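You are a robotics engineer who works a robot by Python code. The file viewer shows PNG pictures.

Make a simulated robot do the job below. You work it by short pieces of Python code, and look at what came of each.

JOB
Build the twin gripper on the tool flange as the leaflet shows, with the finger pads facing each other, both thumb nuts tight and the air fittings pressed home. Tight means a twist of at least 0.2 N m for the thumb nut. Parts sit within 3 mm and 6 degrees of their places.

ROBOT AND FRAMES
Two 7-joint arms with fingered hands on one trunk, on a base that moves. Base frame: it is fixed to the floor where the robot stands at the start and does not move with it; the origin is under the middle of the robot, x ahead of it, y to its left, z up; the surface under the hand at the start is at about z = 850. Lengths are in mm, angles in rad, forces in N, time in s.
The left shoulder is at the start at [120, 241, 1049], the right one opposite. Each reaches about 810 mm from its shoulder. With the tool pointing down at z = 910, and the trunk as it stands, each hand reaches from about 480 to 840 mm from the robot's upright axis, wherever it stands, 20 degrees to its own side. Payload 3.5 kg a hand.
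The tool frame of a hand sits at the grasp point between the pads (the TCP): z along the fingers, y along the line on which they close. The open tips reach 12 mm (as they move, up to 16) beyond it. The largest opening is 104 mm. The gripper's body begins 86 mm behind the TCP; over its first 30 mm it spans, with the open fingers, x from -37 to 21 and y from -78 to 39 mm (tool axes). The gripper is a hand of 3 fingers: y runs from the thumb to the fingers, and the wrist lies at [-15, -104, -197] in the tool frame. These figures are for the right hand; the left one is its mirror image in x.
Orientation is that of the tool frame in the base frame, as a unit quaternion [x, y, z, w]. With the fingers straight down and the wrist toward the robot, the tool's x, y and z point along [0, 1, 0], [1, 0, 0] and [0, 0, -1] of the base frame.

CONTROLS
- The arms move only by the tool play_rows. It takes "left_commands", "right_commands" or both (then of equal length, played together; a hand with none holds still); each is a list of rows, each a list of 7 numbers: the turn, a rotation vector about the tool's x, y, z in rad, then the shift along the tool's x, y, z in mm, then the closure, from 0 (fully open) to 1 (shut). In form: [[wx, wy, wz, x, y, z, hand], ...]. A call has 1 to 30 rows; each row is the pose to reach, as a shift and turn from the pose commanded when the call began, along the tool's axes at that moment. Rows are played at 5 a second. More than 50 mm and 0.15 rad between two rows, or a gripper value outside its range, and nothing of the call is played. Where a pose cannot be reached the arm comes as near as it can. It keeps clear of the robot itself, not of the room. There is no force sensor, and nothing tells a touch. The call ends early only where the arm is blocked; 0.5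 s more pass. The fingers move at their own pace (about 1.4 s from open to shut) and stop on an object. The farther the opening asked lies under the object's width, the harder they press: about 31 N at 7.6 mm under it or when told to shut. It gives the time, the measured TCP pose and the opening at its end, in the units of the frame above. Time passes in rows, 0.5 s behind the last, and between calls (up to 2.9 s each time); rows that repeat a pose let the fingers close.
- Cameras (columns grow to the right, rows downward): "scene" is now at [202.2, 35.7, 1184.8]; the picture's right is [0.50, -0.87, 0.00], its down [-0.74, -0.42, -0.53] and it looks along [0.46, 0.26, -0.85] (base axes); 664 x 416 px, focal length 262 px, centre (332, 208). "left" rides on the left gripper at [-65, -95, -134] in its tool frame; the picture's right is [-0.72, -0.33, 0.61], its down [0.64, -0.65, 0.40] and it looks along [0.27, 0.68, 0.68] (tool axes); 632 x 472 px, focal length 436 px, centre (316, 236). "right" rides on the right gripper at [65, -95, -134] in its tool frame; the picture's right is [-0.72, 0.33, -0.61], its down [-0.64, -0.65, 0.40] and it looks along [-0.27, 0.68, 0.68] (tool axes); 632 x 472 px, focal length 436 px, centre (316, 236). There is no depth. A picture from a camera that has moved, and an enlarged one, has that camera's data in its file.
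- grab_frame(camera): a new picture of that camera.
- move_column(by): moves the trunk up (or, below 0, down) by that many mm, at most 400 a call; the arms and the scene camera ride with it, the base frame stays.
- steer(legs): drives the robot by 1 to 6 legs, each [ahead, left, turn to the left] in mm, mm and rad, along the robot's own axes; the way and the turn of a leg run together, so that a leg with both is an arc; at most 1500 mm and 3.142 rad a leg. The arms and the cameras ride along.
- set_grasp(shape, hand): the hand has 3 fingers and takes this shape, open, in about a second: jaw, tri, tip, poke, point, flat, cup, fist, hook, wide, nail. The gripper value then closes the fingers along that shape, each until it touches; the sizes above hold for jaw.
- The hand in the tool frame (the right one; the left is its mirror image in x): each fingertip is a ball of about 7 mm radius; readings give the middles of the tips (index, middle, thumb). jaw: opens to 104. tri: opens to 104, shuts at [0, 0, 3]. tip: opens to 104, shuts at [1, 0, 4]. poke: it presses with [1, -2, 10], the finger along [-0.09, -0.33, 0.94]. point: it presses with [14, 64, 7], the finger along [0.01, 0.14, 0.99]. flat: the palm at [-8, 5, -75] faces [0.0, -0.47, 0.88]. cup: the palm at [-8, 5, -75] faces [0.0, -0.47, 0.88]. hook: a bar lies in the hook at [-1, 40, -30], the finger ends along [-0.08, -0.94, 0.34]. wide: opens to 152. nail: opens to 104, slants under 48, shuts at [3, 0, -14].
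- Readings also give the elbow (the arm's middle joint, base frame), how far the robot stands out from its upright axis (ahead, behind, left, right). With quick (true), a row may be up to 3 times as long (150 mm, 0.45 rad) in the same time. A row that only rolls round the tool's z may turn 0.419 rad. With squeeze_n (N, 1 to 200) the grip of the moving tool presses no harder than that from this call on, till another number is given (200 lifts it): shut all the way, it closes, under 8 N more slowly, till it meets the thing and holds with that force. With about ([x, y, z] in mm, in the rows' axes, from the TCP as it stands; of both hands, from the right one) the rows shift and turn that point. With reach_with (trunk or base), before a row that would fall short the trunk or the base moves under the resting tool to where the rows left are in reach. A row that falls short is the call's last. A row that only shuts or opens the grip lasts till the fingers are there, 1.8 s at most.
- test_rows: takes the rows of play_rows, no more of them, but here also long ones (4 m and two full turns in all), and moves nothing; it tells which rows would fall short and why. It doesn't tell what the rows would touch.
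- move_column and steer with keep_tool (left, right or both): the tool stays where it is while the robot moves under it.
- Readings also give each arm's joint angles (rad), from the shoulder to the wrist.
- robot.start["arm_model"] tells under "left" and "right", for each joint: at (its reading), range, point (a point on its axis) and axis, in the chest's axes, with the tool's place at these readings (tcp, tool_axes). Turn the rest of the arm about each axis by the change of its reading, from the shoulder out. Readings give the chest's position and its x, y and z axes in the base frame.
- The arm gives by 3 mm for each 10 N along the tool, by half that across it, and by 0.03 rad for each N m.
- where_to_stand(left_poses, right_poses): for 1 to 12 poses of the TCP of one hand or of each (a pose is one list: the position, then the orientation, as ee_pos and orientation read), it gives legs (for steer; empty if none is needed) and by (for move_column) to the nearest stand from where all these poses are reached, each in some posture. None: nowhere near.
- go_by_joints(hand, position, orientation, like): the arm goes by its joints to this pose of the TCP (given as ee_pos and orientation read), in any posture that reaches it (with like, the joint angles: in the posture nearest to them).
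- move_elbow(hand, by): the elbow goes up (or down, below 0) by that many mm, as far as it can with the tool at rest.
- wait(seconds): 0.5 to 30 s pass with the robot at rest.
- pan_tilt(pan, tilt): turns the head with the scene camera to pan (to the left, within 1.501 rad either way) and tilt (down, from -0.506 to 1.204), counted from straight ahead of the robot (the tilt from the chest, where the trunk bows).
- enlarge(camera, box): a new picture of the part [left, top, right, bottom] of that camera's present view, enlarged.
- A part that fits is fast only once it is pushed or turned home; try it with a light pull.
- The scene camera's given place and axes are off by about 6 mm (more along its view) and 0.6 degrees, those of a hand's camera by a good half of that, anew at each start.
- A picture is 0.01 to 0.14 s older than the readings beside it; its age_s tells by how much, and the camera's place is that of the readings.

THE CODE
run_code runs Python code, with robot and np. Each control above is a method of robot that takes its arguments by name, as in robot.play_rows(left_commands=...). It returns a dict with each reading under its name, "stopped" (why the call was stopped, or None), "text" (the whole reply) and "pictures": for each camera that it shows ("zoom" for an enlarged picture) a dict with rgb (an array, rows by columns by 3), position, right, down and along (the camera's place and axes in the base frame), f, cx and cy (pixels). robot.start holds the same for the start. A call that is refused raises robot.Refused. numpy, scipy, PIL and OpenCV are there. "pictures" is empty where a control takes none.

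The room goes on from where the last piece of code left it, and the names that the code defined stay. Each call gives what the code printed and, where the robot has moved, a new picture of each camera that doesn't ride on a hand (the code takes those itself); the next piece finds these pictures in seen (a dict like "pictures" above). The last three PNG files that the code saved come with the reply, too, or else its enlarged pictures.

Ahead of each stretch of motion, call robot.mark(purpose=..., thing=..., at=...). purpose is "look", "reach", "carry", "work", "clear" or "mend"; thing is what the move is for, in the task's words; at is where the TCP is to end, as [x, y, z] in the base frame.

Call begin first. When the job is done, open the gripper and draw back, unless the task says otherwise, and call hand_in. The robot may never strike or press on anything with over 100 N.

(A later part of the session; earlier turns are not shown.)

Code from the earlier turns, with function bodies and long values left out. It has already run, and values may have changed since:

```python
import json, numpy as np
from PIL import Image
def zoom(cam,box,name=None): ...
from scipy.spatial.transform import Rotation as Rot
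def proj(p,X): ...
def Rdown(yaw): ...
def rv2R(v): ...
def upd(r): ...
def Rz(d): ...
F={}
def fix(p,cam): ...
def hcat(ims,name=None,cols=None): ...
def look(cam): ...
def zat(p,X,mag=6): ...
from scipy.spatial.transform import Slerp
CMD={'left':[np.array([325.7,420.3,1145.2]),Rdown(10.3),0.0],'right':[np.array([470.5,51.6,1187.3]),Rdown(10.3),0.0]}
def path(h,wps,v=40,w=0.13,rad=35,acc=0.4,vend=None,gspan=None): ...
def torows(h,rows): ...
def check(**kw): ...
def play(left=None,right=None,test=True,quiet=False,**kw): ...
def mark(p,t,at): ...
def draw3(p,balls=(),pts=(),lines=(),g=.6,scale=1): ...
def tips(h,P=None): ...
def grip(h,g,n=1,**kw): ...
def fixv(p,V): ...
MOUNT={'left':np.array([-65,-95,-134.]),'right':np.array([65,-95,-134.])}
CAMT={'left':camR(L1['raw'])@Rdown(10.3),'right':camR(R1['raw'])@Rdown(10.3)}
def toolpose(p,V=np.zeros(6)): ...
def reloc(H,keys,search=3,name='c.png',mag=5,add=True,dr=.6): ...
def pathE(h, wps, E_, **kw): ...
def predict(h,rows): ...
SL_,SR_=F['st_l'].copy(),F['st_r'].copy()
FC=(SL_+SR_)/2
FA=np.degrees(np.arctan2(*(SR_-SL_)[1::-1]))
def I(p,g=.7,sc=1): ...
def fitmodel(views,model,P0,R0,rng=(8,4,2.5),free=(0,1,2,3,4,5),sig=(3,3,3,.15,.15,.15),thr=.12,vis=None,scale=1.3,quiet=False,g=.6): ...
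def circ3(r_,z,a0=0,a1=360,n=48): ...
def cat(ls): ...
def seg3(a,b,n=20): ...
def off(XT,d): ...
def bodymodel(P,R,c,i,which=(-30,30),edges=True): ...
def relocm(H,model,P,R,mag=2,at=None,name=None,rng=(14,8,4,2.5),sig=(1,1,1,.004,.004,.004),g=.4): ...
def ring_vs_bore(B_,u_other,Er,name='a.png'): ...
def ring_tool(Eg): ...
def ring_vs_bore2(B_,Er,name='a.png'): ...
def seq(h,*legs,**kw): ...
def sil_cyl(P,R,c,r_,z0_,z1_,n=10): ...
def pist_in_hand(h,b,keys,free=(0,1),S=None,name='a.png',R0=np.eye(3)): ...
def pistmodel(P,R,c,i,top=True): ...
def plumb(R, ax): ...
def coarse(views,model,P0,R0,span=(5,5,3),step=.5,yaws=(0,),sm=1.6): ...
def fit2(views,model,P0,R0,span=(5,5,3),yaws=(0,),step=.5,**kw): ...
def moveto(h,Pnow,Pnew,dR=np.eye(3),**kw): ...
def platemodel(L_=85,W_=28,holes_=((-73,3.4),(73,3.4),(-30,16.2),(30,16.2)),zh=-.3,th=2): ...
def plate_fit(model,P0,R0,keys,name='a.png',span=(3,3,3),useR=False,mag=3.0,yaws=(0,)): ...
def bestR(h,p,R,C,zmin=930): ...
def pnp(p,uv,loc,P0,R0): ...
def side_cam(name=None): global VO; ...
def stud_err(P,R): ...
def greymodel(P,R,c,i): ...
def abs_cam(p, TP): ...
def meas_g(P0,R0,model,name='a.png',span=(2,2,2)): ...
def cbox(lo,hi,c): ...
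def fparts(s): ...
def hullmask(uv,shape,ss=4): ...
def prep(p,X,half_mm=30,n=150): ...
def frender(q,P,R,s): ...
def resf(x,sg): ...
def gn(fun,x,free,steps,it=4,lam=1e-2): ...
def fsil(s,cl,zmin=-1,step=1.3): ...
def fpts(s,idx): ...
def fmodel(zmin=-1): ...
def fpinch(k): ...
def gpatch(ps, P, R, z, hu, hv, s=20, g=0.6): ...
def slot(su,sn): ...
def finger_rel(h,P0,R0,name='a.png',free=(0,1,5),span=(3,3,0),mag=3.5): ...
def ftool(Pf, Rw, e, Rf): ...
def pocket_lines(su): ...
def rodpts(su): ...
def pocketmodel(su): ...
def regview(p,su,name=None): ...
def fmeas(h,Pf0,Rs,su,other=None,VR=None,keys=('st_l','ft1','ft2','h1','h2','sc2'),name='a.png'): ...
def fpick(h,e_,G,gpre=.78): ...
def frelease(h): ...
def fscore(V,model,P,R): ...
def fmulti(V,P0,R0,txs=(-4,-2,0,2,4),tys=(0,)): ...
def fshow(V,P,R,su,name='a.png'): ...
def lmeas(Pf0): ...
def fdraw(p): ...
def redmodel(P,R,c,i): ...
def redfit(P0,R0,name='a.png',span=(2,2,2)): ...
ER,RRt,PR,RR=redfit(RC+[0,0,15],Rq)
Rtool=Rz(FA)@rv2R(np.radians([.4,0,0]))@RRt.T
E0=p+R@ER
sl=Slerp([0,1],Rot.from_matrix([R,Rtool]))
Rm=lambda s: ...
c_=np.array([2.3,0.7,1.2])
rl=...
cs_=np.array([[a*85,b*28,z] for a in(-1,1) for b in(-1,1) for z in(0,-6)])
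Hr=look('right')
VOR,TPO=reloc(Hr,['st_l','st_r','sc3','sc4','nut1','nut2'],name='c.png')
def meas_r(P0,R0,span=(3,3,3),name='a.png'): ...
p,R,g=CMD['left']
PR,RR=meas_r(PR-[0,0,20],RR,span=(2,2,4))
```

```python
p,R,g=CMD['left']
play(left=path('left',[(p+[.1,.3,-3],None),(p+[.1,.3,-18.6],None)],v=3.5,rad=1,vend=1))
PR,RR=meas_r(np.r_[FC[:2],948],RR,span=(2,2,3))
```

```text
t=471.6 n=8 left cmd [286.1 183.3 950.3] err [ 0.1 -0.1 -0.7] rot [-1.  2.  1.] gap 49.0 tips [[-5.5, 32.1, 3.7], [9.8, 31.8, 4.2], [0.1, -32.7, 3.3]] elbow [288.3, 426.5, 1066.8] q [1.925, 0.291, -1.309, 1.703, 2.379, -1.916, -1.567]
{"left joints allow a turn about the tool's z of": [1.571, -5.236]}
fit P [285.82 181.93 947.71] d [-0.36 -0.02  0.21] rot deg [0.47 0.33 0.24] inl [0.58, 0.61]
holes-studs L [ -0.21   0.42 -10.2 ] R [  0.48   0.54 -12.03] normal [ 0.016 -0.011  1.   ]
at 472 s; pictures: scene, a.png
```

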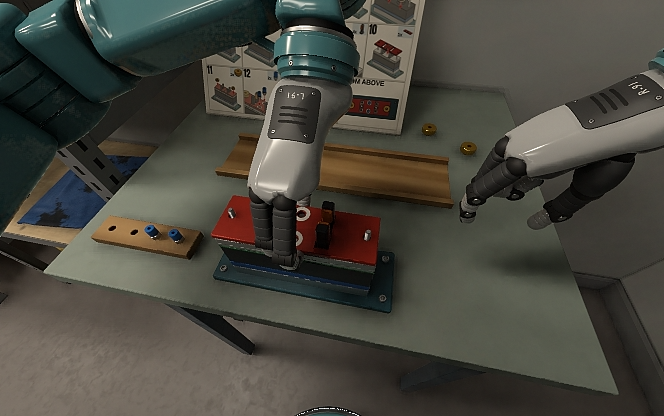

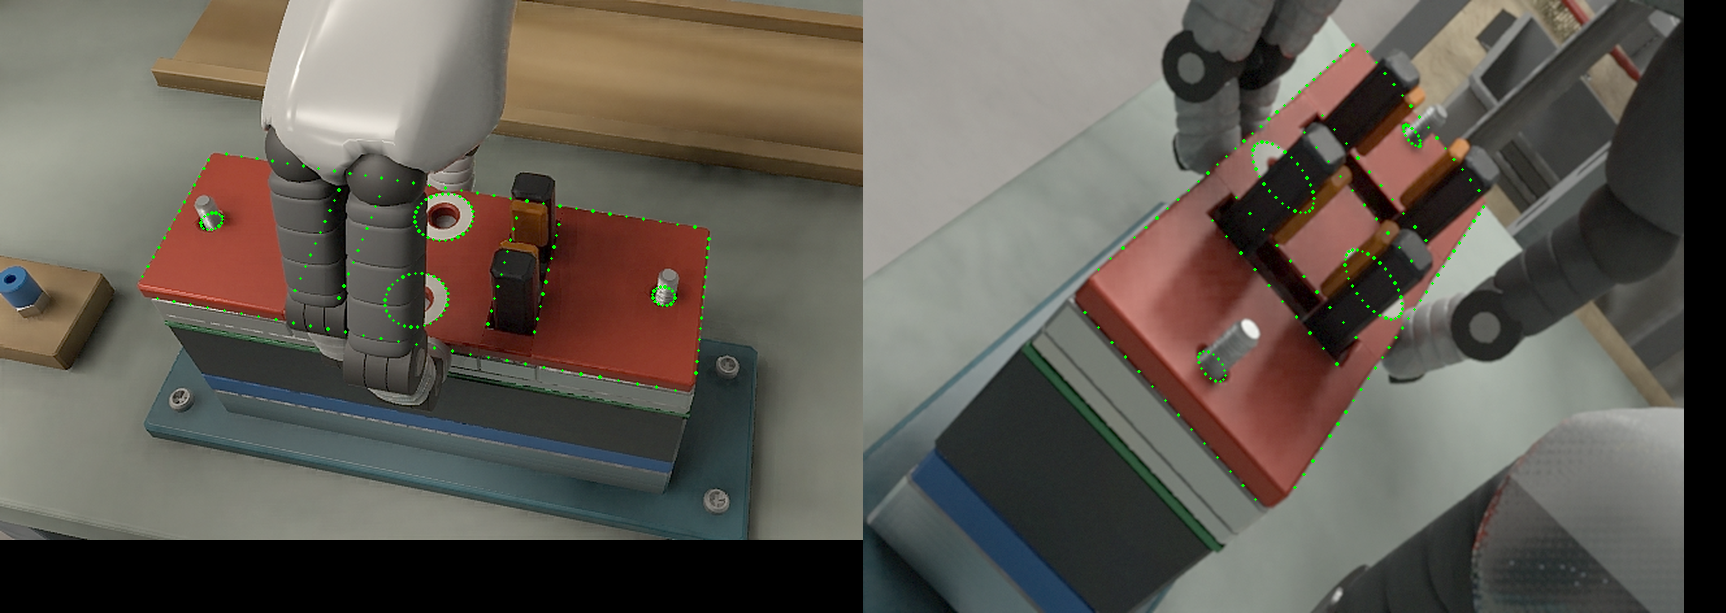

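```python
mark('clear','red cover',CMD['left'][0]+[0,0,55])
grip('left',.33,1,squeeze_n=200)
PR,RR=meas_r(np.r_[FC[:2],947.6],Rz(FA),span=(1,1,1))
S=look('scene');Rr=look('right')
def cz(p,X,w,sc=1):
    cam=p['camname'];u,v=proj(p,X);return fix(zoom(cam,[int(u-w/2),int(v-w/2),int(u+w/2),int(v+w/2)]),cam)
def sub(z,X,w,k):
    u,v=proj(z,X);return I(z,.6).crop((int(u-w),int(v-w),int(u+w),int(v+w))).resize((2*w*k,2*w*k),Image.LANCZOS)
a=zat(Rr,np.r_[SR_[:2],953],6);b=zat(S,np.r_[SR_[:2],953],6);c=zat(S,F['nut2'],6);d=zat(S,F['nut1'],6)
hcat([sub(a,np.r_[SR_[:2],953],110,2),sub(b,np.r_[SR_[:2],953],55,4),sub(c,F['nut2']-[0,0,6],55,4),sub(d,F['nut1']-[0,0,6],55,4)],'b.png')
print(robot.start['arm_model']['right'])
```

```text
t=472.8 n=1 left cmd [286.1 183.3 950.3] err [ 0.1 -0.1 -0.7] rot [-2.  0.  2.] gap 70.0 tips [[-5.4, 42.4, 3.4], [10.4, 42.0, 4.7], [0.2, -43.5, 3.7]] elbow [288.3, 426.5, 1066.8] q [1.925, 0.293, -1.309, 1.702, 2.377, -1.916, -1.567]
{"left joints allow a turn about the tool's z of": [1.571, -5.236]}
fit P [286.25 182.   946.96] d [0.07 0.04 0.36] rot deg [0.17 0.3  0.02] inl [0.59, 0.63]
holes-studs L [  0.54   0.52 -11.64] R [  0.6    0.57 -12.1 ] normal [ 0.005 -0.003  1.   ]
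{'at': [2.34817, 0.33667, -1.05261, 1.44653, 1.35158, -2.00992, 1.02224], 'range': [[-1.15192, 2.96706], [-0.40143, 2.56563], [-2.56563, 2.56563], [0.03491, 2.51327], [-2.86234, 2.86234], [-2.00713, 2.00713], [-3.00197, 3.00197]], 'point': [[20.0, -173.5, 0.0], [20.0, -240.5, 0.0], [80.9, -270.4, 59.9], [218.8, -316.6, 215.6], [233.3, -260.1, 288.8], [222.2, -113.8, 408.5], [266.3, -113.8, 375.6]], 'axis': [[0.0, -1.0, 0.0], [0.7014, 0.0, -0.7127], [0.6727, -0.3303, 0.662], [-0.7259, -0.4676, 0.5044], [-0.0584, 0.7726, 0.6321], [0.511, -0.5208, 0.6838], [0.801, 0.0, -0.5986]], 'slides': [False, False, False, False, False, False, False], 'tcp': [377.6, -98.8, 248.3], 'tool_axes': [[-0.0005, 1.0, -0.0007], [0.9602, 0.0006, 0.2795], [0.2795, -0.0005, -0.9602]]}
at 473 s; pictures: scene, a.png, b.png
```

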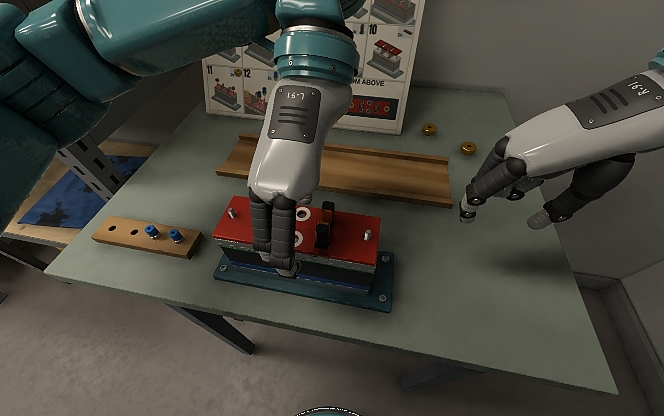

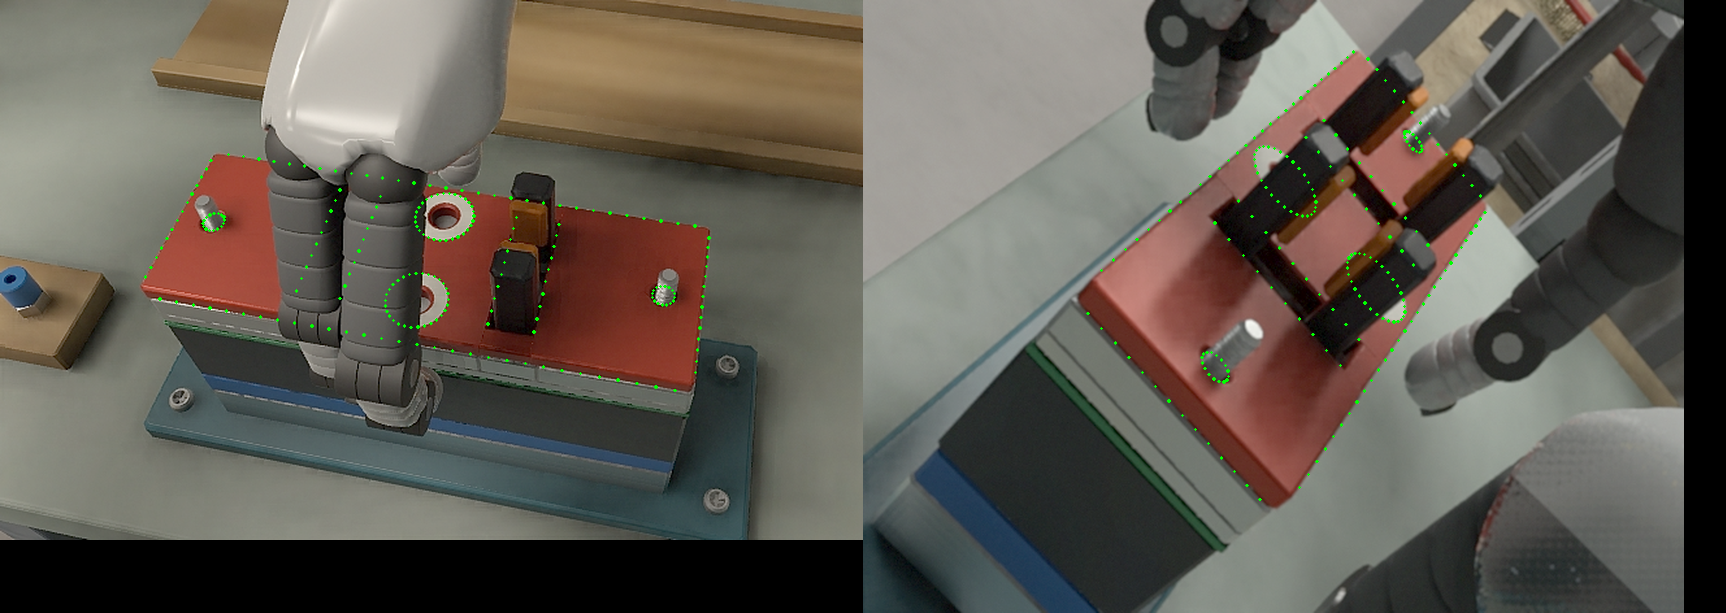

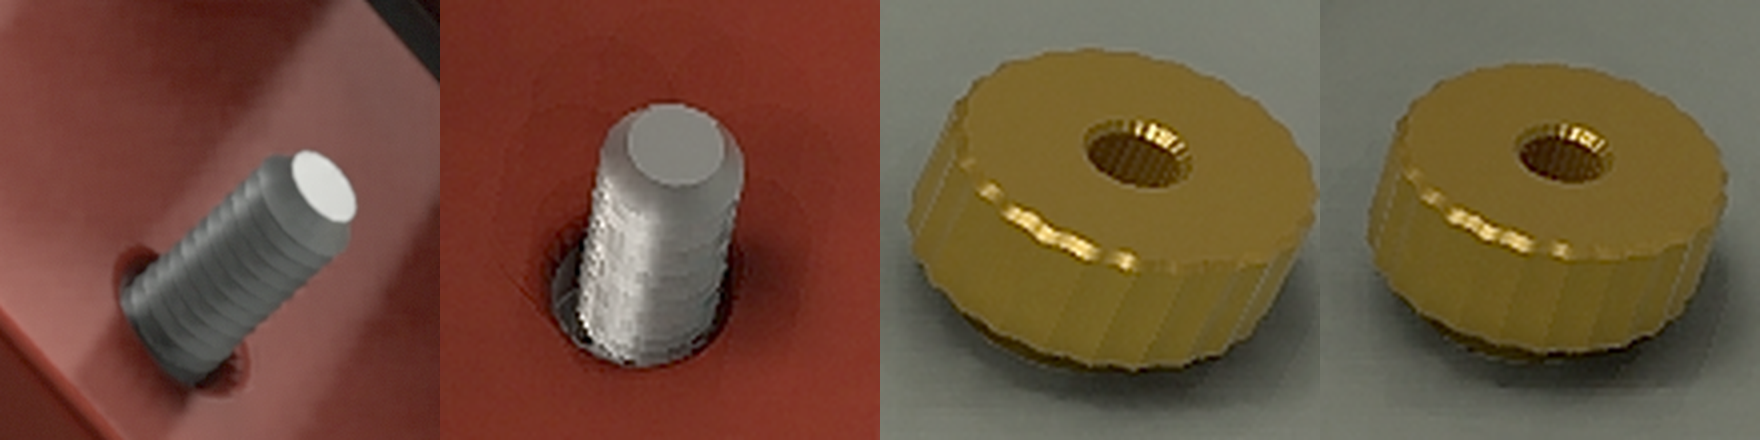

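```python
def sweep(h,pre,P,y0,y1,step=15):
    n=int(abs(y1-y0)/step)+1;ys=np.linspace(y0,y1,n);rows=pre+[(P,Rdown(y),.7) for y in ys]
    t=robot.test_rows(**{h+'_commands':torows(h,rows)})['text'];print(h,P.round(0),y0,y1,'npre',len(pre),'step',step,'->',t[:500]);print()
PRs=np.r_[SR_[:2],964.];PLs=np.r_[SL_[:2],964.]
preR=[(np.array([330,40,1010.]),Rdown(100),.7)]
sweep('right',preR,PRs,100,280)
sweep('right',preR,PRs,100,-110)
preL=[(CMD['left'][0]+[0,0,60],CMD['left'][1],.33),(np.array([280,250,1010.]),Rdown(-130),.7)]
sweep('left',preL,PLs,-130,-310)
sweep('left',preL,PLs,-130,80)
```

```text
right [293. 109. 964.] 100 280 npre 1 step 15 -> right hand would fall short: row 7, 8, 9, 10, 11, 12, 13, 14 (row 7: the arm would meet the other arm; short by 0.0 mm and 0.157 rad; the last pose is in reach with the trunk moved by -50.0 mm; with reach_with the robot looks for a place from which the rows are in reach)
right fingertips at the last pose, as now bent (base frame): [[299.0, 77.0, 961.0], [285.0, 112.0, 1012.0], [288.0, 143.0, 962.0]]

right [293. 109. 964.] 100 -110 npre 1 step 15 -> right hand would fall short: row 14, 15, 16 (row 14: the arm would meet the other arm; short by 0.0 mm and 0.122 rad; the last pose is in reach with the trunk moved by -50.0 mm; with reach_with the robot looks for a place from which the rows are in reach)
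right fingertips at the last pose, as now bent (base frame): [[282.0, 78.0, 961.0], [288.0, 116.0, 1012.0], [305.0, 141.0, 962.0]]

left [278. 254. 964.] -130 -310 npre 2 step 15 -> left hand would fall short: row 12, 13, 14, 15 (row 12: joint 6, 7 at its end (1 is at the shoulder); short by 1.0 mm and 0.105 rad; another posture of the arm reaches the last pose; with reach_with the robot looks for a place from which the rows are in reach)
left fingertips at the last pose, as now bent (base frame): [[310.0, 283.0, 960.0], [298.0, 293.0, 960.0], [251.0, 221.0, 961.0]]

left [278. 254. 964.] -130 80 npre 2 step 15 -> left hand would fall short: row 10, 11, 12, 13, 14, 15, 16, 17 (row 10: joint 4 at its end (1 is at the shoulder); short by 1.0 mm and 0.262 rad; another posture of the arm reaches the last pose; with reach_with the robot looks for a place from which the rows are in reach)
left fingertips at the last pose, as now bent (base frame): [[292.0, 295.0, 960.0], [276.0, 297.0, 960.0], [271.0, 212.0, 961.0]]
at 473 s; pictures: scene
```

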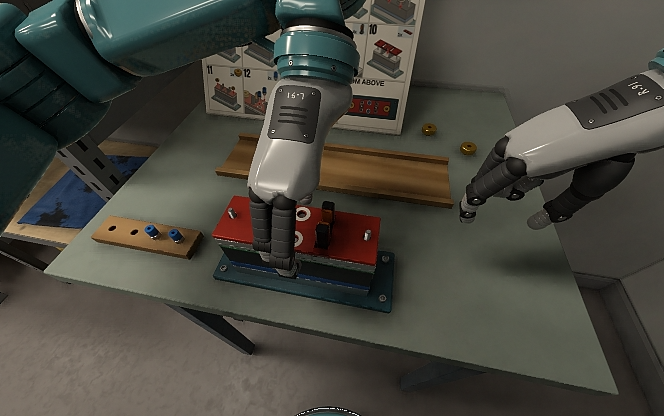

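```python
print(F['nut1'],F['nut2'],F['ft1'],F['ft2'])
c=CMD['left']
rl=path('left',[(c[0]+[0,0,62],None),((285,290,1015),-150),((280,400,990),-120,.5)],v=32,w=.13,rad=25,acc=.3)
N2=np.r_[F['nut2'][:2],859.3];Rn=Rdown(100);GN=np.array([-1.,-.5,3.5]);pN=N2-Rn@GN
rr=path('right',[((480,-35,960),100),(pN+[0,0,45],Rn),(pN+[0,0,28],Rn)],v=32,w=.13,rad=25,vend=8,acc=.3)
predict('left',rl);predict('right',rr);print(len(rl),len(rr),check(left=rl,right=rr+[(pN,Rn,.5)]))
```

```text
[631.874826    47.62399328 862.2599866 ] [592.63376633 -26.43136005 862.22295224] [263.71921509 397.39035075 881.07899793] [267.33978495 361.50896426 881.13603571]
min clear post/leaflet/stud, elbow z [  15.  220.   84. 1069.] end q [ 1.98  1.1  -1.23  1.8   2.42 -1.88 -1.28] elbow [ 116.  593. 1069.]
min clear post/leaflet/stud, elbow z [ 574.  113.  159. 1012.] end q [ 1.7   0.54 -1.01  1.02  1.78 -1.61 -1.08] elbow [ 383. -245. 1012.]
13 12 ['every row is in reach', 'every row is in reach']
at 473 s; pictures: scene
```

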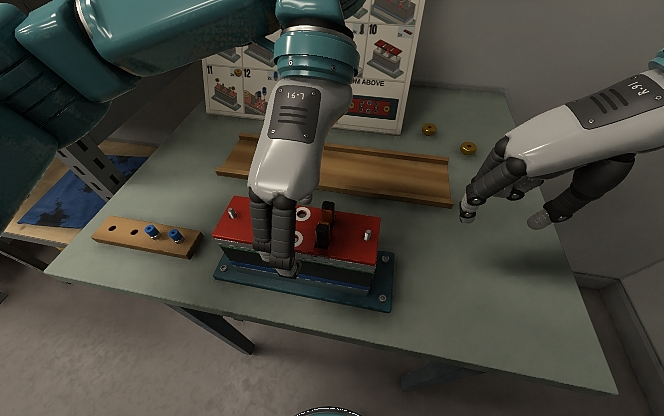

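```python
for P_,yw in (((240,420,960),-100),((220,430,950),-90),((200,430,950),-100),((250,440,950),-60),((280,440,950),-45),((230,400,930),-110),((200,400,930),-130)):
    rl=path('left',[(c[0]+[0,0,62],None),((270,290,1015),-140),(P_,yw,.5)],v=32,w=.13,rad=25,acc=.3)
    print(P_,yw,check(left=rl),end=' ');predict('left',rl)
    R=Rdown(yw);cam=np.array(P_)+R@MOUNT['left'];d=CAMT['left']@(R.T@(np.r_[SL_[:2],955]-cam));print('   cam',cam.round(0),'stud px',(316+436*d[0]/d[2]).round(0),(236+436*d[1]/d[2]).round(0))
```

```text
(240, 420, 960) -100 ['every row is in reach'] min clear post/leaflet/stud, elbow z [  17.  221.   85. 1056.] end q [ 1.95  1.4  -1.25  2.02  2.38 -1.68 -1.13] elbow [  29.  614. 1056.]
   cam [ 192.  525. 1094.] stud px 184.0 201.0
(220, 430, 950) -90 ['every row is in reach'] min clear post/leaflet/stud, elbow z [  37.  221.   84. 1052.] end q [ 1.94  1.55 -1.26  2.11  2.36 -1.6  -1.05] elbow [ -16.  614. 1052.]
   cam [ 155.  525. 1084.] stud px 177.0 170.0
(200, 430, 950) -100 ['every row is in reach'] min clear post/leaflet/stud, elbow z [  41.  221.   85. 1052.] end q [ 1.93  1.56 -1.24  2.13  2.41 -1.68 -1.17] elbow [ -17.  614. 1052.]
   cam [ 152.  535. 1084.] stud px 135.0 231.0
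(250, 440, 950) -60 ['every row is in reach'] min clear post/leaflet/stud, elbow z [  40.  221.   84. 1050.] end q [ 1.99  1.64 -1.29  2.17  2.18 -1.38 -0.63] elbow [ -41.  611. 1050.]
   cam [ 146.  490. 1084.] stud px 306.0 33.0
(280, 440, 950) -45 ['every row is in reach'] min clear post/leaflet/stud, elbow z [  40.  221.   84. 1051.] end q [ 2.01  1.6  -1.31  2.19  2.02 -1.29 -0.33] elbow [ -31.  612. 1051.]
   cam [ 167.  461. 1084.] stud px 423.0 -34.0
(230, 400, 930) -110 ['every row is in reach'] min clear post/leaflet/stud, elbow z [  34.  220.   84. 1050.] end q [ 1.87  1.37 -1.27  2.1   2.36 -1.65 -1.24] elbow [  39.  613. 1050.]
   cam [ 201.  512. 1064.] stud px 121.0 245.0
(200, 400, 930) -130 ['every row is in reach'] min clear post/leaflet/stud, elbow z [  48.  221.   84. 1049.] end q [ 1.85  1.34 -1.24  2.15  2.42 -1.81 -1.44] elbow [  50.  612. 1049.]
   cam [ 211.  515. 1064.] stud px 59.0 385.0
at 473 s; pictures: scene
```

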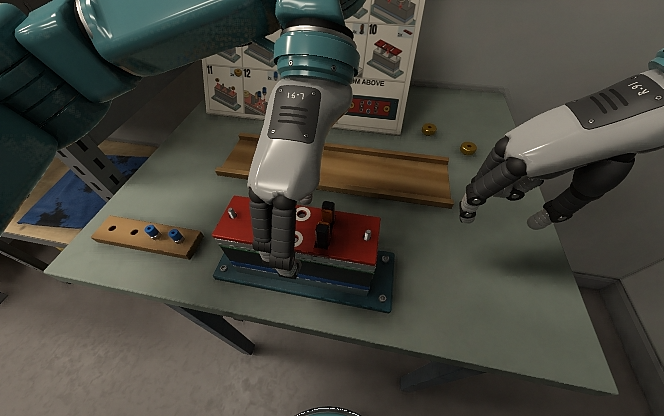

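```python
P_,yw=(285,410,975),-62
rl=path('left',[(c[0]+[0,0,62],None),((275,290,1015),-130),(P_,yw,.75)],v=32,w=.13,rad=25,acc=.3)
print(P_,yw,check(left=rl),len(rl));predict('left',rl)
R=Rdown(yw);cam=np.array(P_)+R@MOUNT['left'];d=CAMT['left']@(R.T@(np.r_[SL_[:2],955]-cam));print('   cam',cam.round(0),'stud px',(316+436*d[0]/d[2]).round(0),(236+436*d[1]/d[2]).round(0))
```

```text
(285, 410, 975) -62 ['every row is in reach'] 20
min clear post/leaflet/stud, elbow z [  40.  221.   85. 1061.] end q [ 2.06  1.45 -1.31  2.1   2.17 -1.39 -0.52] elbow [  15.  614. 1061.]
   cam [ 183.  463. 1109.] stud px 367.0 72.0
at 473 s; pictures: scene
```

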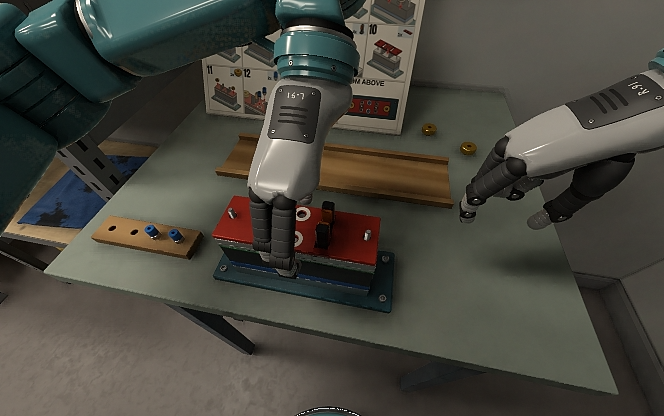

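```python
mark('reach','thumb nut',pN)
play(left=rl,right=rr)
upd(robot.set_grasp(shape='tri',hand='right'));CMD['right'][2]=0
play(right=path('right',[(pN+[0,0,17],None,.6)],v=4),squeeze_n=200)
S=look('scene');H=look('right')
VR,TP=reloc(H,['nut1','nut2'],search=4)
t=tips('right',TP);print([(Rn.T@(x-N2)).round(1) for x in t],'nut in tool',TP[1].T@(N2-TP[0]))
hcat([draw3(zat(S,N2+[0,0,15],6),balls=[(x,7) for x in t],scale=1.3),draw3(fixv(zat(H,N2+[0,0,10],2),VR),balls=[(x,7) for x in t],scale=1.3)],'a.png')
```

```text
t=477.3 n=20 left cmd [285. 410. 975.] err [-0.4 -0.1 -0.1] rot [-2.  1.  0.] gap 23.6 tips [[-5.9, 20.0, 4.2], [11.0, 20.9, 3.6], [0.6, -20.4, 2.8]] elbow [11.9, 611.9, 1064.2] q [2.016, 1.447, -1.274, 2.096, 2.161, -1.389, -0.524]
t=477.3 n=20 right cmd [591.6 -26.1 890.8] err [-0.3 -0.2  0.4] rot [ 0.  0. -2.] gap 50.8 tips [[0.1, 33.0, 3.7], [-7.7, -3.7, -46.7], [-1.1, -33.8, 2.3]] elbow [383.2, -242.4, 1011.9] q [1.688, 0.532, -1.002, 1.004, 1.768, -1.609, -1.091]
{"left joints allow a turn about the tool's z of": [2.618, -1.222], "right joints allow a turn about the tool's z of": [3.665, -0.349]}
t=480.5 n=7 right cmd [591.6 -26.1 879.8] err [0.1 1.9 0.5] rot [ 0.  0. -2.] gap 39.3 tips [[7.3, 26.8, 3.9], [-9.1, 27.5, 4.4], [-0.2, -28.2, 3.3]] elbow [380.6, -244.3, 1009.9] q [1.667, 0.532, -1.002, 1.011, 1.759, -1.592, -1.098]
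{"right joints allow a turn about the tool's z of": [3.665, -0.524]}
reloc n 1 V [-0.35 -2.39  0.29  0.26 -0.06  0.04] res [0.05] TCP-cmd [-1.57  2.8  -0.12] rot [-1.7  2.1 -1.2]
[array([  9.3,  30.3, -16.5]), array([ -7.1,  31. , -15.9]), array([  1.9, -24.7, -17.1])] nut in tool [-2.10919565 -3.49596765 20.37859441]
at 481 s; pictures: scene, c.png, a.png
```

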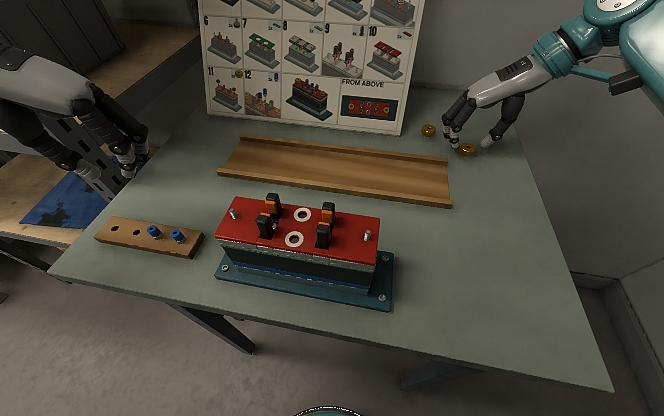

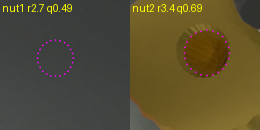

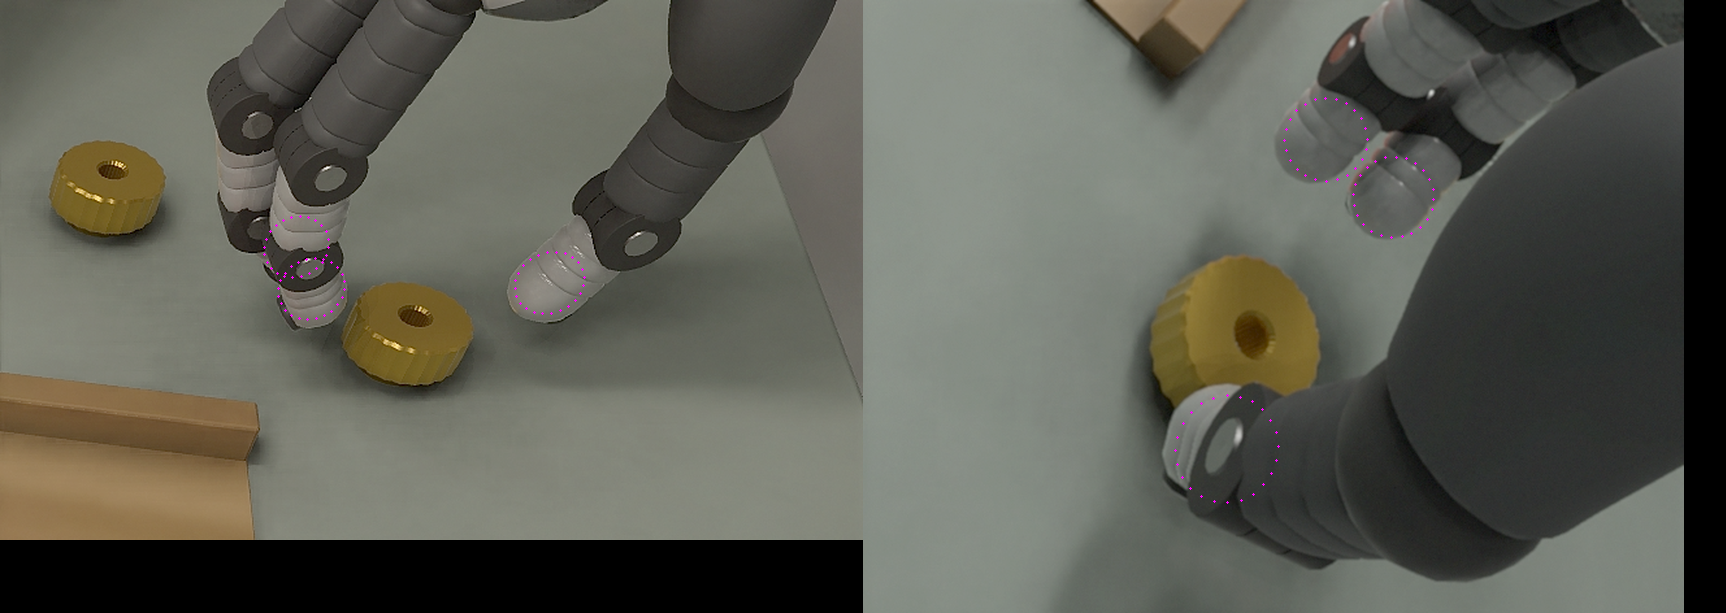

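```python
NR,NH=13.3,10.
def nutmodel(R_=None,H_=None):
    R_=R_ or NR;H_=H_ or NH
    def m(P,R,c,i):
        cl=R.T@(c-P);az=np.arctan2(cl[1],cl[0]);Ls=[circ3(3.9,0,n=18)]
        def arc(r,z,a0,a1,n):
            t=np.linspace(a0,a1,n);return np.stack([r*np.cos(t),r*np.sin(t),z+0*t],1),np.stack([-np.sin(t),np.cos(t),0*t],1)
        h=np.arccos(R_/np.linalg.norm(cl[:2]))
        Ls.append(arc(R_-.3,-.3,az+h,az+2*np.pi-h,36));Ls.append(arc(R_-.3,-H_+.3,az-h,az+h,30))
        for s in(-1,1):
            x,y=R_*np.cos(az+s*h),R_*np.sin(az+s*h);Ls.append(seg3([x,y,-1.5],[x,y,-H_+1.5],8))
        return cat(Ls)
    return m
z1=zat(S,F['nut1'],6)
for R_,H_ in((13.,10.),(13.3,10.),(13.6,10.),(13.3,11.),(13.3,9.)):
    P,R=fitmodel([z1],nutmodel(R_,H_),F['nut1']+[0,0,.5],np.eye(3),free=(0,1),rng=(4,2.5,2),quiet=True);print(R_,H_,P.round(2),round(fscore([z1],nutmodel(R_,H_),P,R),3))
P,R=fitmodel([z1],nutmodel(),F['nut1']+[0,0,.5],np.eye(3),free=(0,1),rng=(4,2.5,2))
zh=zat(H,N2,3)
P2,R2=fit2([zh],nutmodel(),np.r_[N2[:2],862.8],np.eye(3),span=(3,3,0),free=(0,1))
TP0=toolpose(H);print('nut top in tool (raw)',TP0[1].T@(P2-TP0[0]))
def show(p,model,P,R,w=None,k=1):
    im=draw3(p,pts=list(P+model(P,R,p['position'],0)[0]@R.T),scale=k)
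    if w: u,v=proj(p,P)*k;im=im.crop((int(u-w),int(v-w),int(u+w),int(v+w)))
    return im
hcat([show(z1,nutmodel(),P,R,260,4),show(zh,nutmodel(),P2,R2,260,1.6)],'a.png')
```

```text
13.0 10.0 [631.77  48.24 862.76] 0.667
13.3 10.0 [631.93  47.67 862.76] 0.794
13.6 10.0 [631.72  47.63 862.76] 0.829
13.3 11.0 [632.33  47.52 862.76] 0.805
13.3 9.0 [632.18  47.64 862.76] 0.65
fit P [631.93  47.67 862.76] d [0.05 0.04 0.  ] rot deg [0. 0. 0.] inl [0.53]
fit P [594.33 -28.09 862.8 ] d [ 0.2  -0.16  0.  ] rot deg [0. 0. 0.] inl [0.7]
nut top in tool (raw) [-1.74505678 -3.75145391 16.31947697]
at 481 s; pictures: a.png
```

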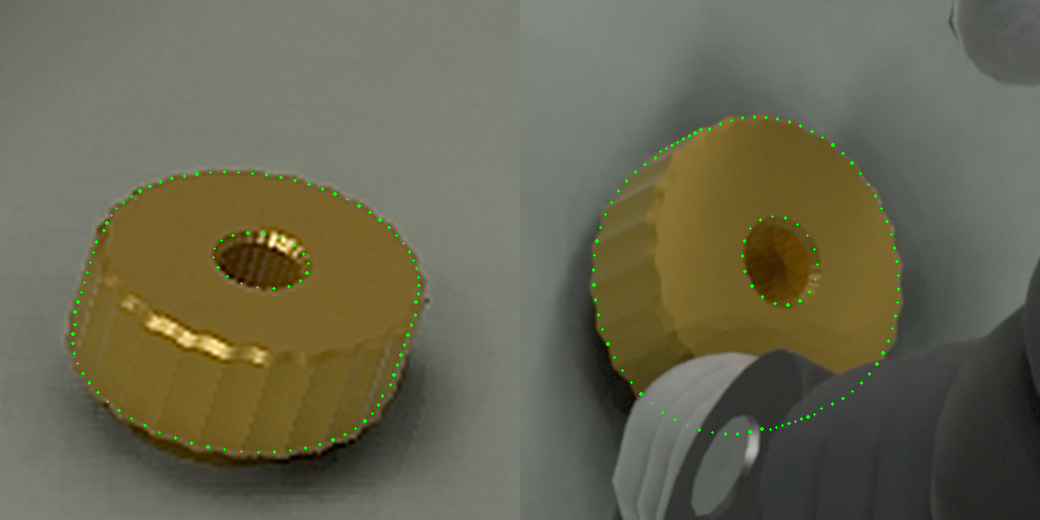

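```python
NR,NH=13.55,10.5
p,R,g=CMD['right'];p2=p+R@np.array([-1.1,-2.8,16.4])
play(right=path('right',[(p2+[0,0,9],None),(p2,None,.62)],v=6,rad=3,vend=1.5))
play(right=[(p2,R,1)]*3,test=False,squeeze_n=10)
def nut_rel(h,P0,R0=np.eye(3),free=(0,1),span=(2,2,0),name='a.png',extra=[]):
    H=look(h);TP=toolpose(H);zh=zat(H,P0,3)
    P,R=fit2([zh],nutmodel(),P0,R0,span=span,free=free,sig=(3,3,3,.1,.1,.1));E=TP[1].T@(P-TP[0]);n=TP[1].T@R[:,2]
    print('nut top in tool',E.round(2),'axis',n.round(3));hcat([show(zh,nutmodel(),P,R,None,1.3)]+extra,name);return E,n,P,R
S=look('scene')
EN,nN,Pn_,Rn_=nut_rel('right',np.r_[N2[:2],862.8],extra=[I(zat(S,N2,6),.6,1.3)])
```

```text
t=482.1 n=6 right cmd [593.1 -28.7 863.4] err [-0.3  0.2  0.8] rot [ 0.  0. -2.] gap 39.4 tips [[7.3, 26.8, 3.9], [-9.0, 26.8, 3.7], [-0.2, -28.2, 3.3]] elbow [378.4, -243.9, 999.7] q [1.637, 0.538, -1.0, 1.004, 1.751, -1.574, -1.126]
{"right joints allow a turn about the tool's z of": [3.665, -0.349]}
t=484.0 n=3 right cmd [593.1 -28.7 863.4] err [-0.3  0.1  0.8] rot [ 0.  0. -2.] gap 19.7 tips [[8.3, 14.6, 4.1], [-7.8, 15.5, 5.2], [0.4, -18.7, 3.3]] elbow [378.4, -243.9, 999.7] q [1.637, 0.538, -1.0, 1.004, 1.751, -1.574, -1.126]
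{"right joints allow a turn about the tool's z of": [3.665, -0.349]}
fit P [594.67 -28.99 862.8 ] d [ 0.04 -0.56  0.  ] rot deg [0. 0. 0.] inl [0.67]
nut top in tool [-1.25 -1.12  1.34] axis [ 0.002 -0.001 -1.   ]
at 484 s; pictures: scene, a.png
```

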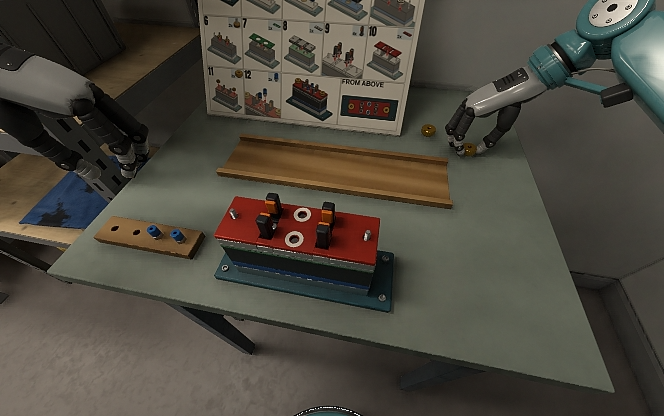

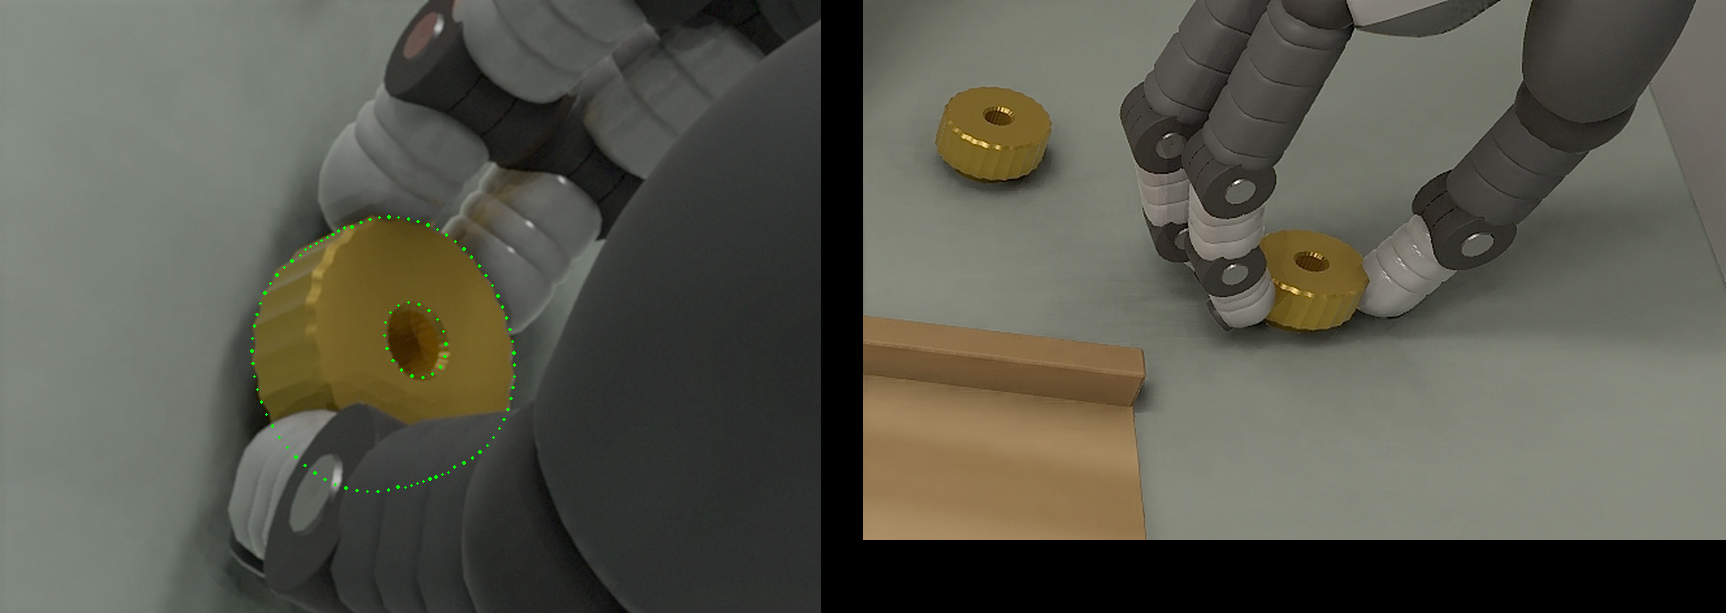

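```python
EN,nN,Pn_,Rn_=nut_rel('right',Pn_,free=(0,1,2),span=(1,1,1))
p,R,g=CMD['right']
mark('carry','thumb nut',np.r_[SL_[:2],972])
play(right=path('right',[(p+[0,0,15],None)],v=6))
S=look('scene')
EN,nN,Pn_,Rn_=nut_rel('right',Pn_+[0,0,15],free=(0,1,2,3,4),span=(2,2,2),extra=[I(zat(S,N2+[0,0,15],6),.6,1.3)])
```

```text
fit P [594.73 -28.81 862.55] d [ 0.06  0.18 -0.25] rot deg [0. 0. 0.] inl [0.67]
nut top in tool [-1.34 -0.95  1.59] axis [ 0.002 -0.001 -1.   ]
t=485.5 n=5 right cmd [593.1 -28.7 878.4] err [0.4 1.6 1.3] rot [ 0.  0. -2.] gap 17.3 tips [[8.3, 15.2, 3.7], [-8.4, 16.3, 3.8], [0.9, -18.9, 2.8]] elbow [380.2, -244.1, 1006.1] q [1.663, 0.532, -0.993, 0.997, 1.752, -1.599, -1.112]
{"right joints allow a turn about the tool's z of": [3.665, -0.524]}
fit P [594.89 -28.93 876.44] d [ 0.17 -0.13  0.39] rot deg [-1.74  1.16  0.  ] inl [0.71]
nut top in tool [-0.82 -0.74  1.8 ] axis [-0.025  0.026 -0.999]
at 485 s; pictures: scene, a.png
```

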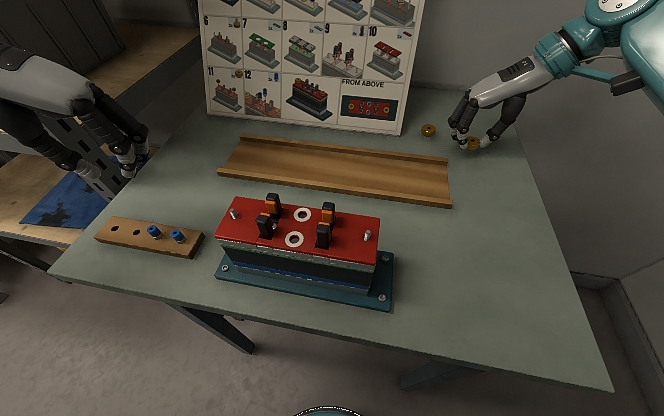

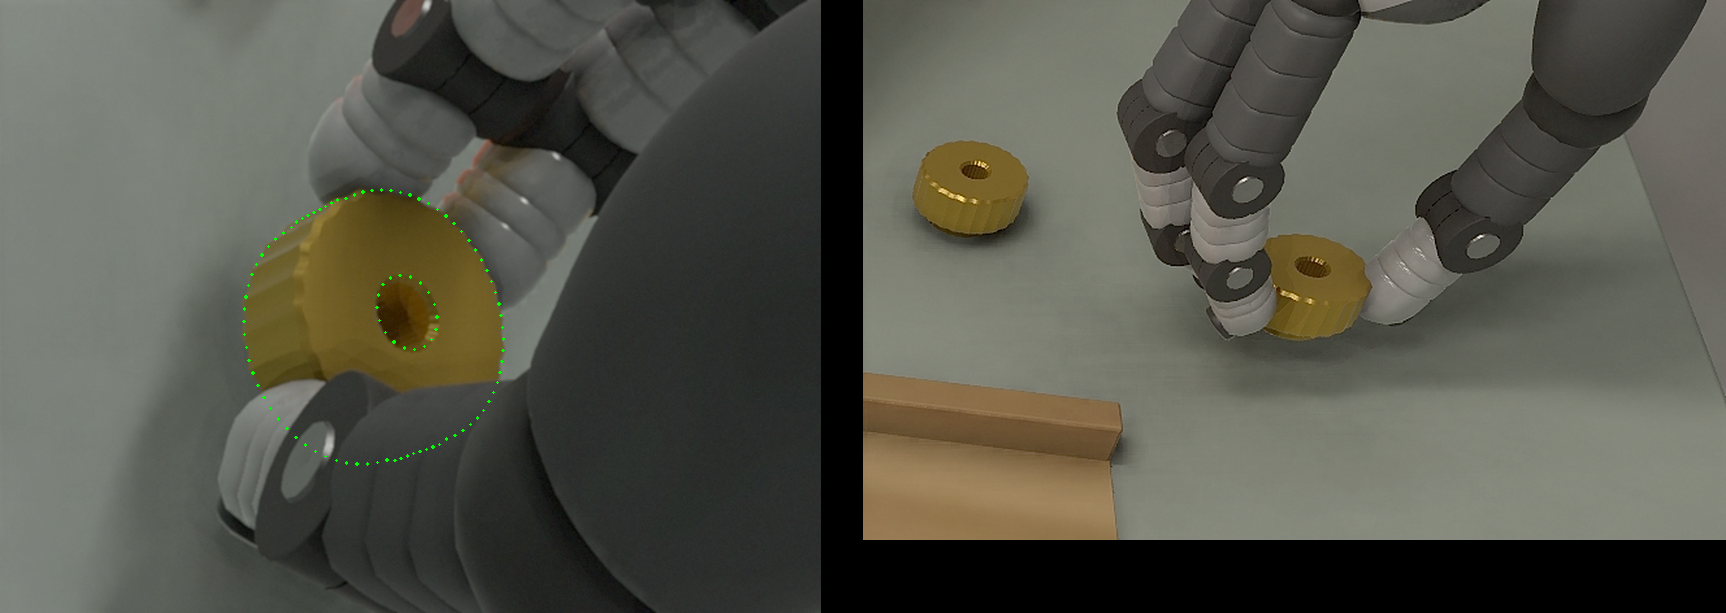

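```python
EN,nN,Pn_,Rn_=nut_rel('right',Pn_,Rn_,free=(0,1,2,3,4),span=(1,1,1))
p,R,g=CMD['right']
for ys in(200,215):
    Rp=Rdown(ys);hovN=np.r_[SL_[:2],958.8+14.3+5]
    rr=pathE('right',[(p+R@EN+[-15,10,60],105),((420,130,1005),140),((300,235,1015),ys-8),(hovN+[0,0,18],ys),(hovN,ys)],EN,v=40,w=.14,rad=30,vend=5,acc=.3)
    print(len(rr),check(right=rr));predict('right',rr)
    sweep('right',rr[::4]+[rr[-1]],np.r_[SL_[:2],965.],ys,ys-255)
```

```text
fit P [594.85 -28.96 876.48] d [-0.04 -0.02  0.04] rot deg [-0.13 -0.43  0.  ] inl [0.73]
nut top in tool [-0.77 -0.75  1.76] axis [-0.018  0.029 -0.999]
20 ['right hand would fall short: row 17, 18, 19, 20 (row 17: joint 2, 6 at its end (1 is at the shoulder); short by 4.0 mm and 0.017 rad; no clear posture reaches the last pose from here; it does with the base 100.0 mm ahead and 0.0 to the left; it does with the tool turned by [0.087, -0.244, 0.0] rad about the base axes; with reach_with the robot looks for a place from which the rows are in reach)']
min clear post/leaflet/stud, elbow z [ 226.  105.   85. 1012.] end q [ 2.08 -0.4  -1.34  0.87  2.29 -2.01 -1.78] elbow [ 320.   26. 1110.]
right [278. 254. 965.] 200 -55 npre 6 step 15 -> right hand would fall short: row 5, 6, 7, 23, 24 (row 5: joint 2, 6 at its end (1 is at the shoulder); short by 3.0 mm and 0.017 rad; no clear posture reaches the last pose from here; it does with the base 71.0 mm ahead and 71.0 to the left; it does with the tool turned by [0.209, 0.157, 0.0] rad about the base axes; with reach_with the robot looks for a place from which the rows are in reach)
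right fingertips at the last pose, as now bent (base frame): [[295.0, 247.0, 962.0], [281.0, 237.0, 962

22 ['right hand would fall short: row 17, 18, 19, 20, 21, 22 (row 17: joint 2, 5, 6 at its end (1 is at the shoulder); short by 7.0 mm and 0.035 rad; no clear posture reaches the last pose from here; it does with the base 71.0 mm ahead and 71.0 to the left; it does with the tool turned by [0.157, -0.209, 0.0] rad about the base axes; with reach_with the robot looks for a place from which the rows are in reach)']
min clear post/leaflet/stud, elbow z [ 217.  105.   85. 1012.] end q [ 2.21 -0.4  -1.54  0.91  2.45 -2.01 -2.08] elbow [ 310.   25. 1138.]
right [278. 254. 965.] 215 -40 npre 7 step 15 -> right hand would fall short: row 5, 6, 7, 8, 9, 25 (row 5: joint 2, 5, 6 at its end (1 is at the shoulder); short by 6.0 mm and 0.035 rad; no clear posture reaches the last pose from here; it does with the base 71.0 mm ahead and 71.0 to the left; it does with the tool turned by [0.175, 0.192, 0.0] rad about the base axes; with reach_with the robot looks for a place from which the rows are in reach)
right fingertips at the last pose, as now bent (base frame): [[296.0, 252.0, 962.0], [286.0, 238.0
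at 485 s; pictures: scene, a.png
```

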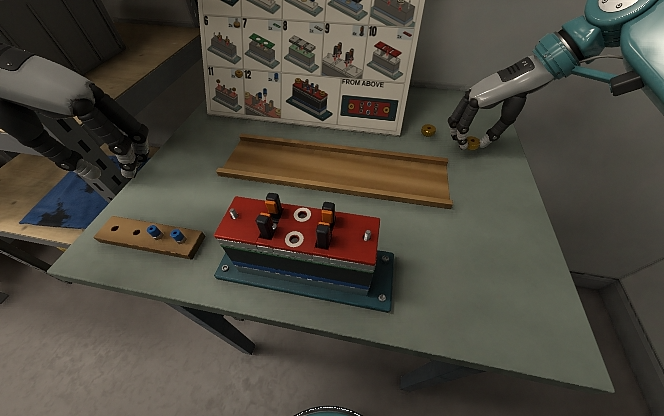

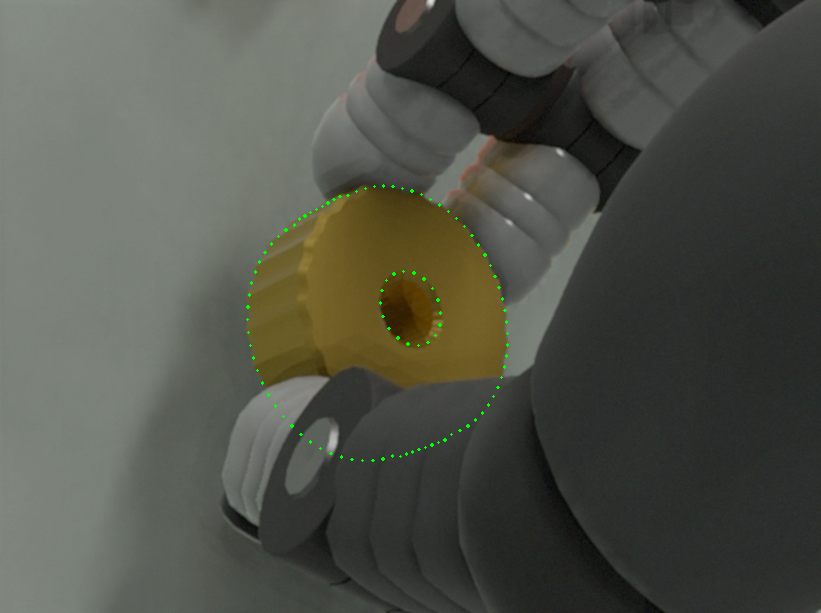

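```python
ys=175;Rp=plumb(Rdown(ys),nN*.6+np.array([0,0,-.4]));c_r=np.array([1.8,-1.2,0])
hovN=np.r_[SL_[:2],958.8+14.3+5]+c_r
rr=pathE('right',[(p+R@EN+[-15,10,60],105),((420,130,1005),135),((305,232,1015),ys-8),(hovN+[0,0,18],Rp),(hovN,Rp)],EN,v=34,w=.13,rad=30,vend=5,acc=.25)
print(len(rr),check(right=rr));predict('right',rr)
play(right=rr)
S=look('scene');L=look('left');H=look('right')
VOL,TPOL=reloc(L,['st_r','sc1','sc2','sc3','ft1','ft2','h1','h2'],name='c.png')
X=hovN-c_r
hcat([I(zat(S,X,5),.6,.95),I(zat(L,X-[0,0,5],4),.6),I(H,.6)],'a.png')
```

```text
20 ['every row is in reach']
min clear post/leaflet/stud, elbow z [ 264.  106.   86. 1011.] end q [ 1.87 -0.31 -1.06  1.07  2.02 -1.9  -1.27] elbow [ 344.    4. 1061.]
t=489.9 n=20 right cmd [279.3 252.2 979.9] err [0.7 0.  0.6] rot [-0. -0. -2.] gap 17.3 tips [[8.3, 15.2, 3.7], [-8.4, 16.3, 3.8], [0.9, -18.9, 2.8]] elbow [345.0, -17.8, 1125.3] q [2.138, -0.234, -1.463, 1.068, 2.454, -1.672, -1.45]
{"right joints allow a turn about the tool's z of": [1.745, -0.349]}
reloc n 4 V [ 0.01  0.56 -0.19 -0.29 -0.44 -0.79] res [0.38 0.08 0.07 0.09] TCP-cmd [ 0.37 -0.31 -0.42] rot [-2.6  0.5 -1.7]
at 490 s; pictures: scene, c.png, a.png
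```

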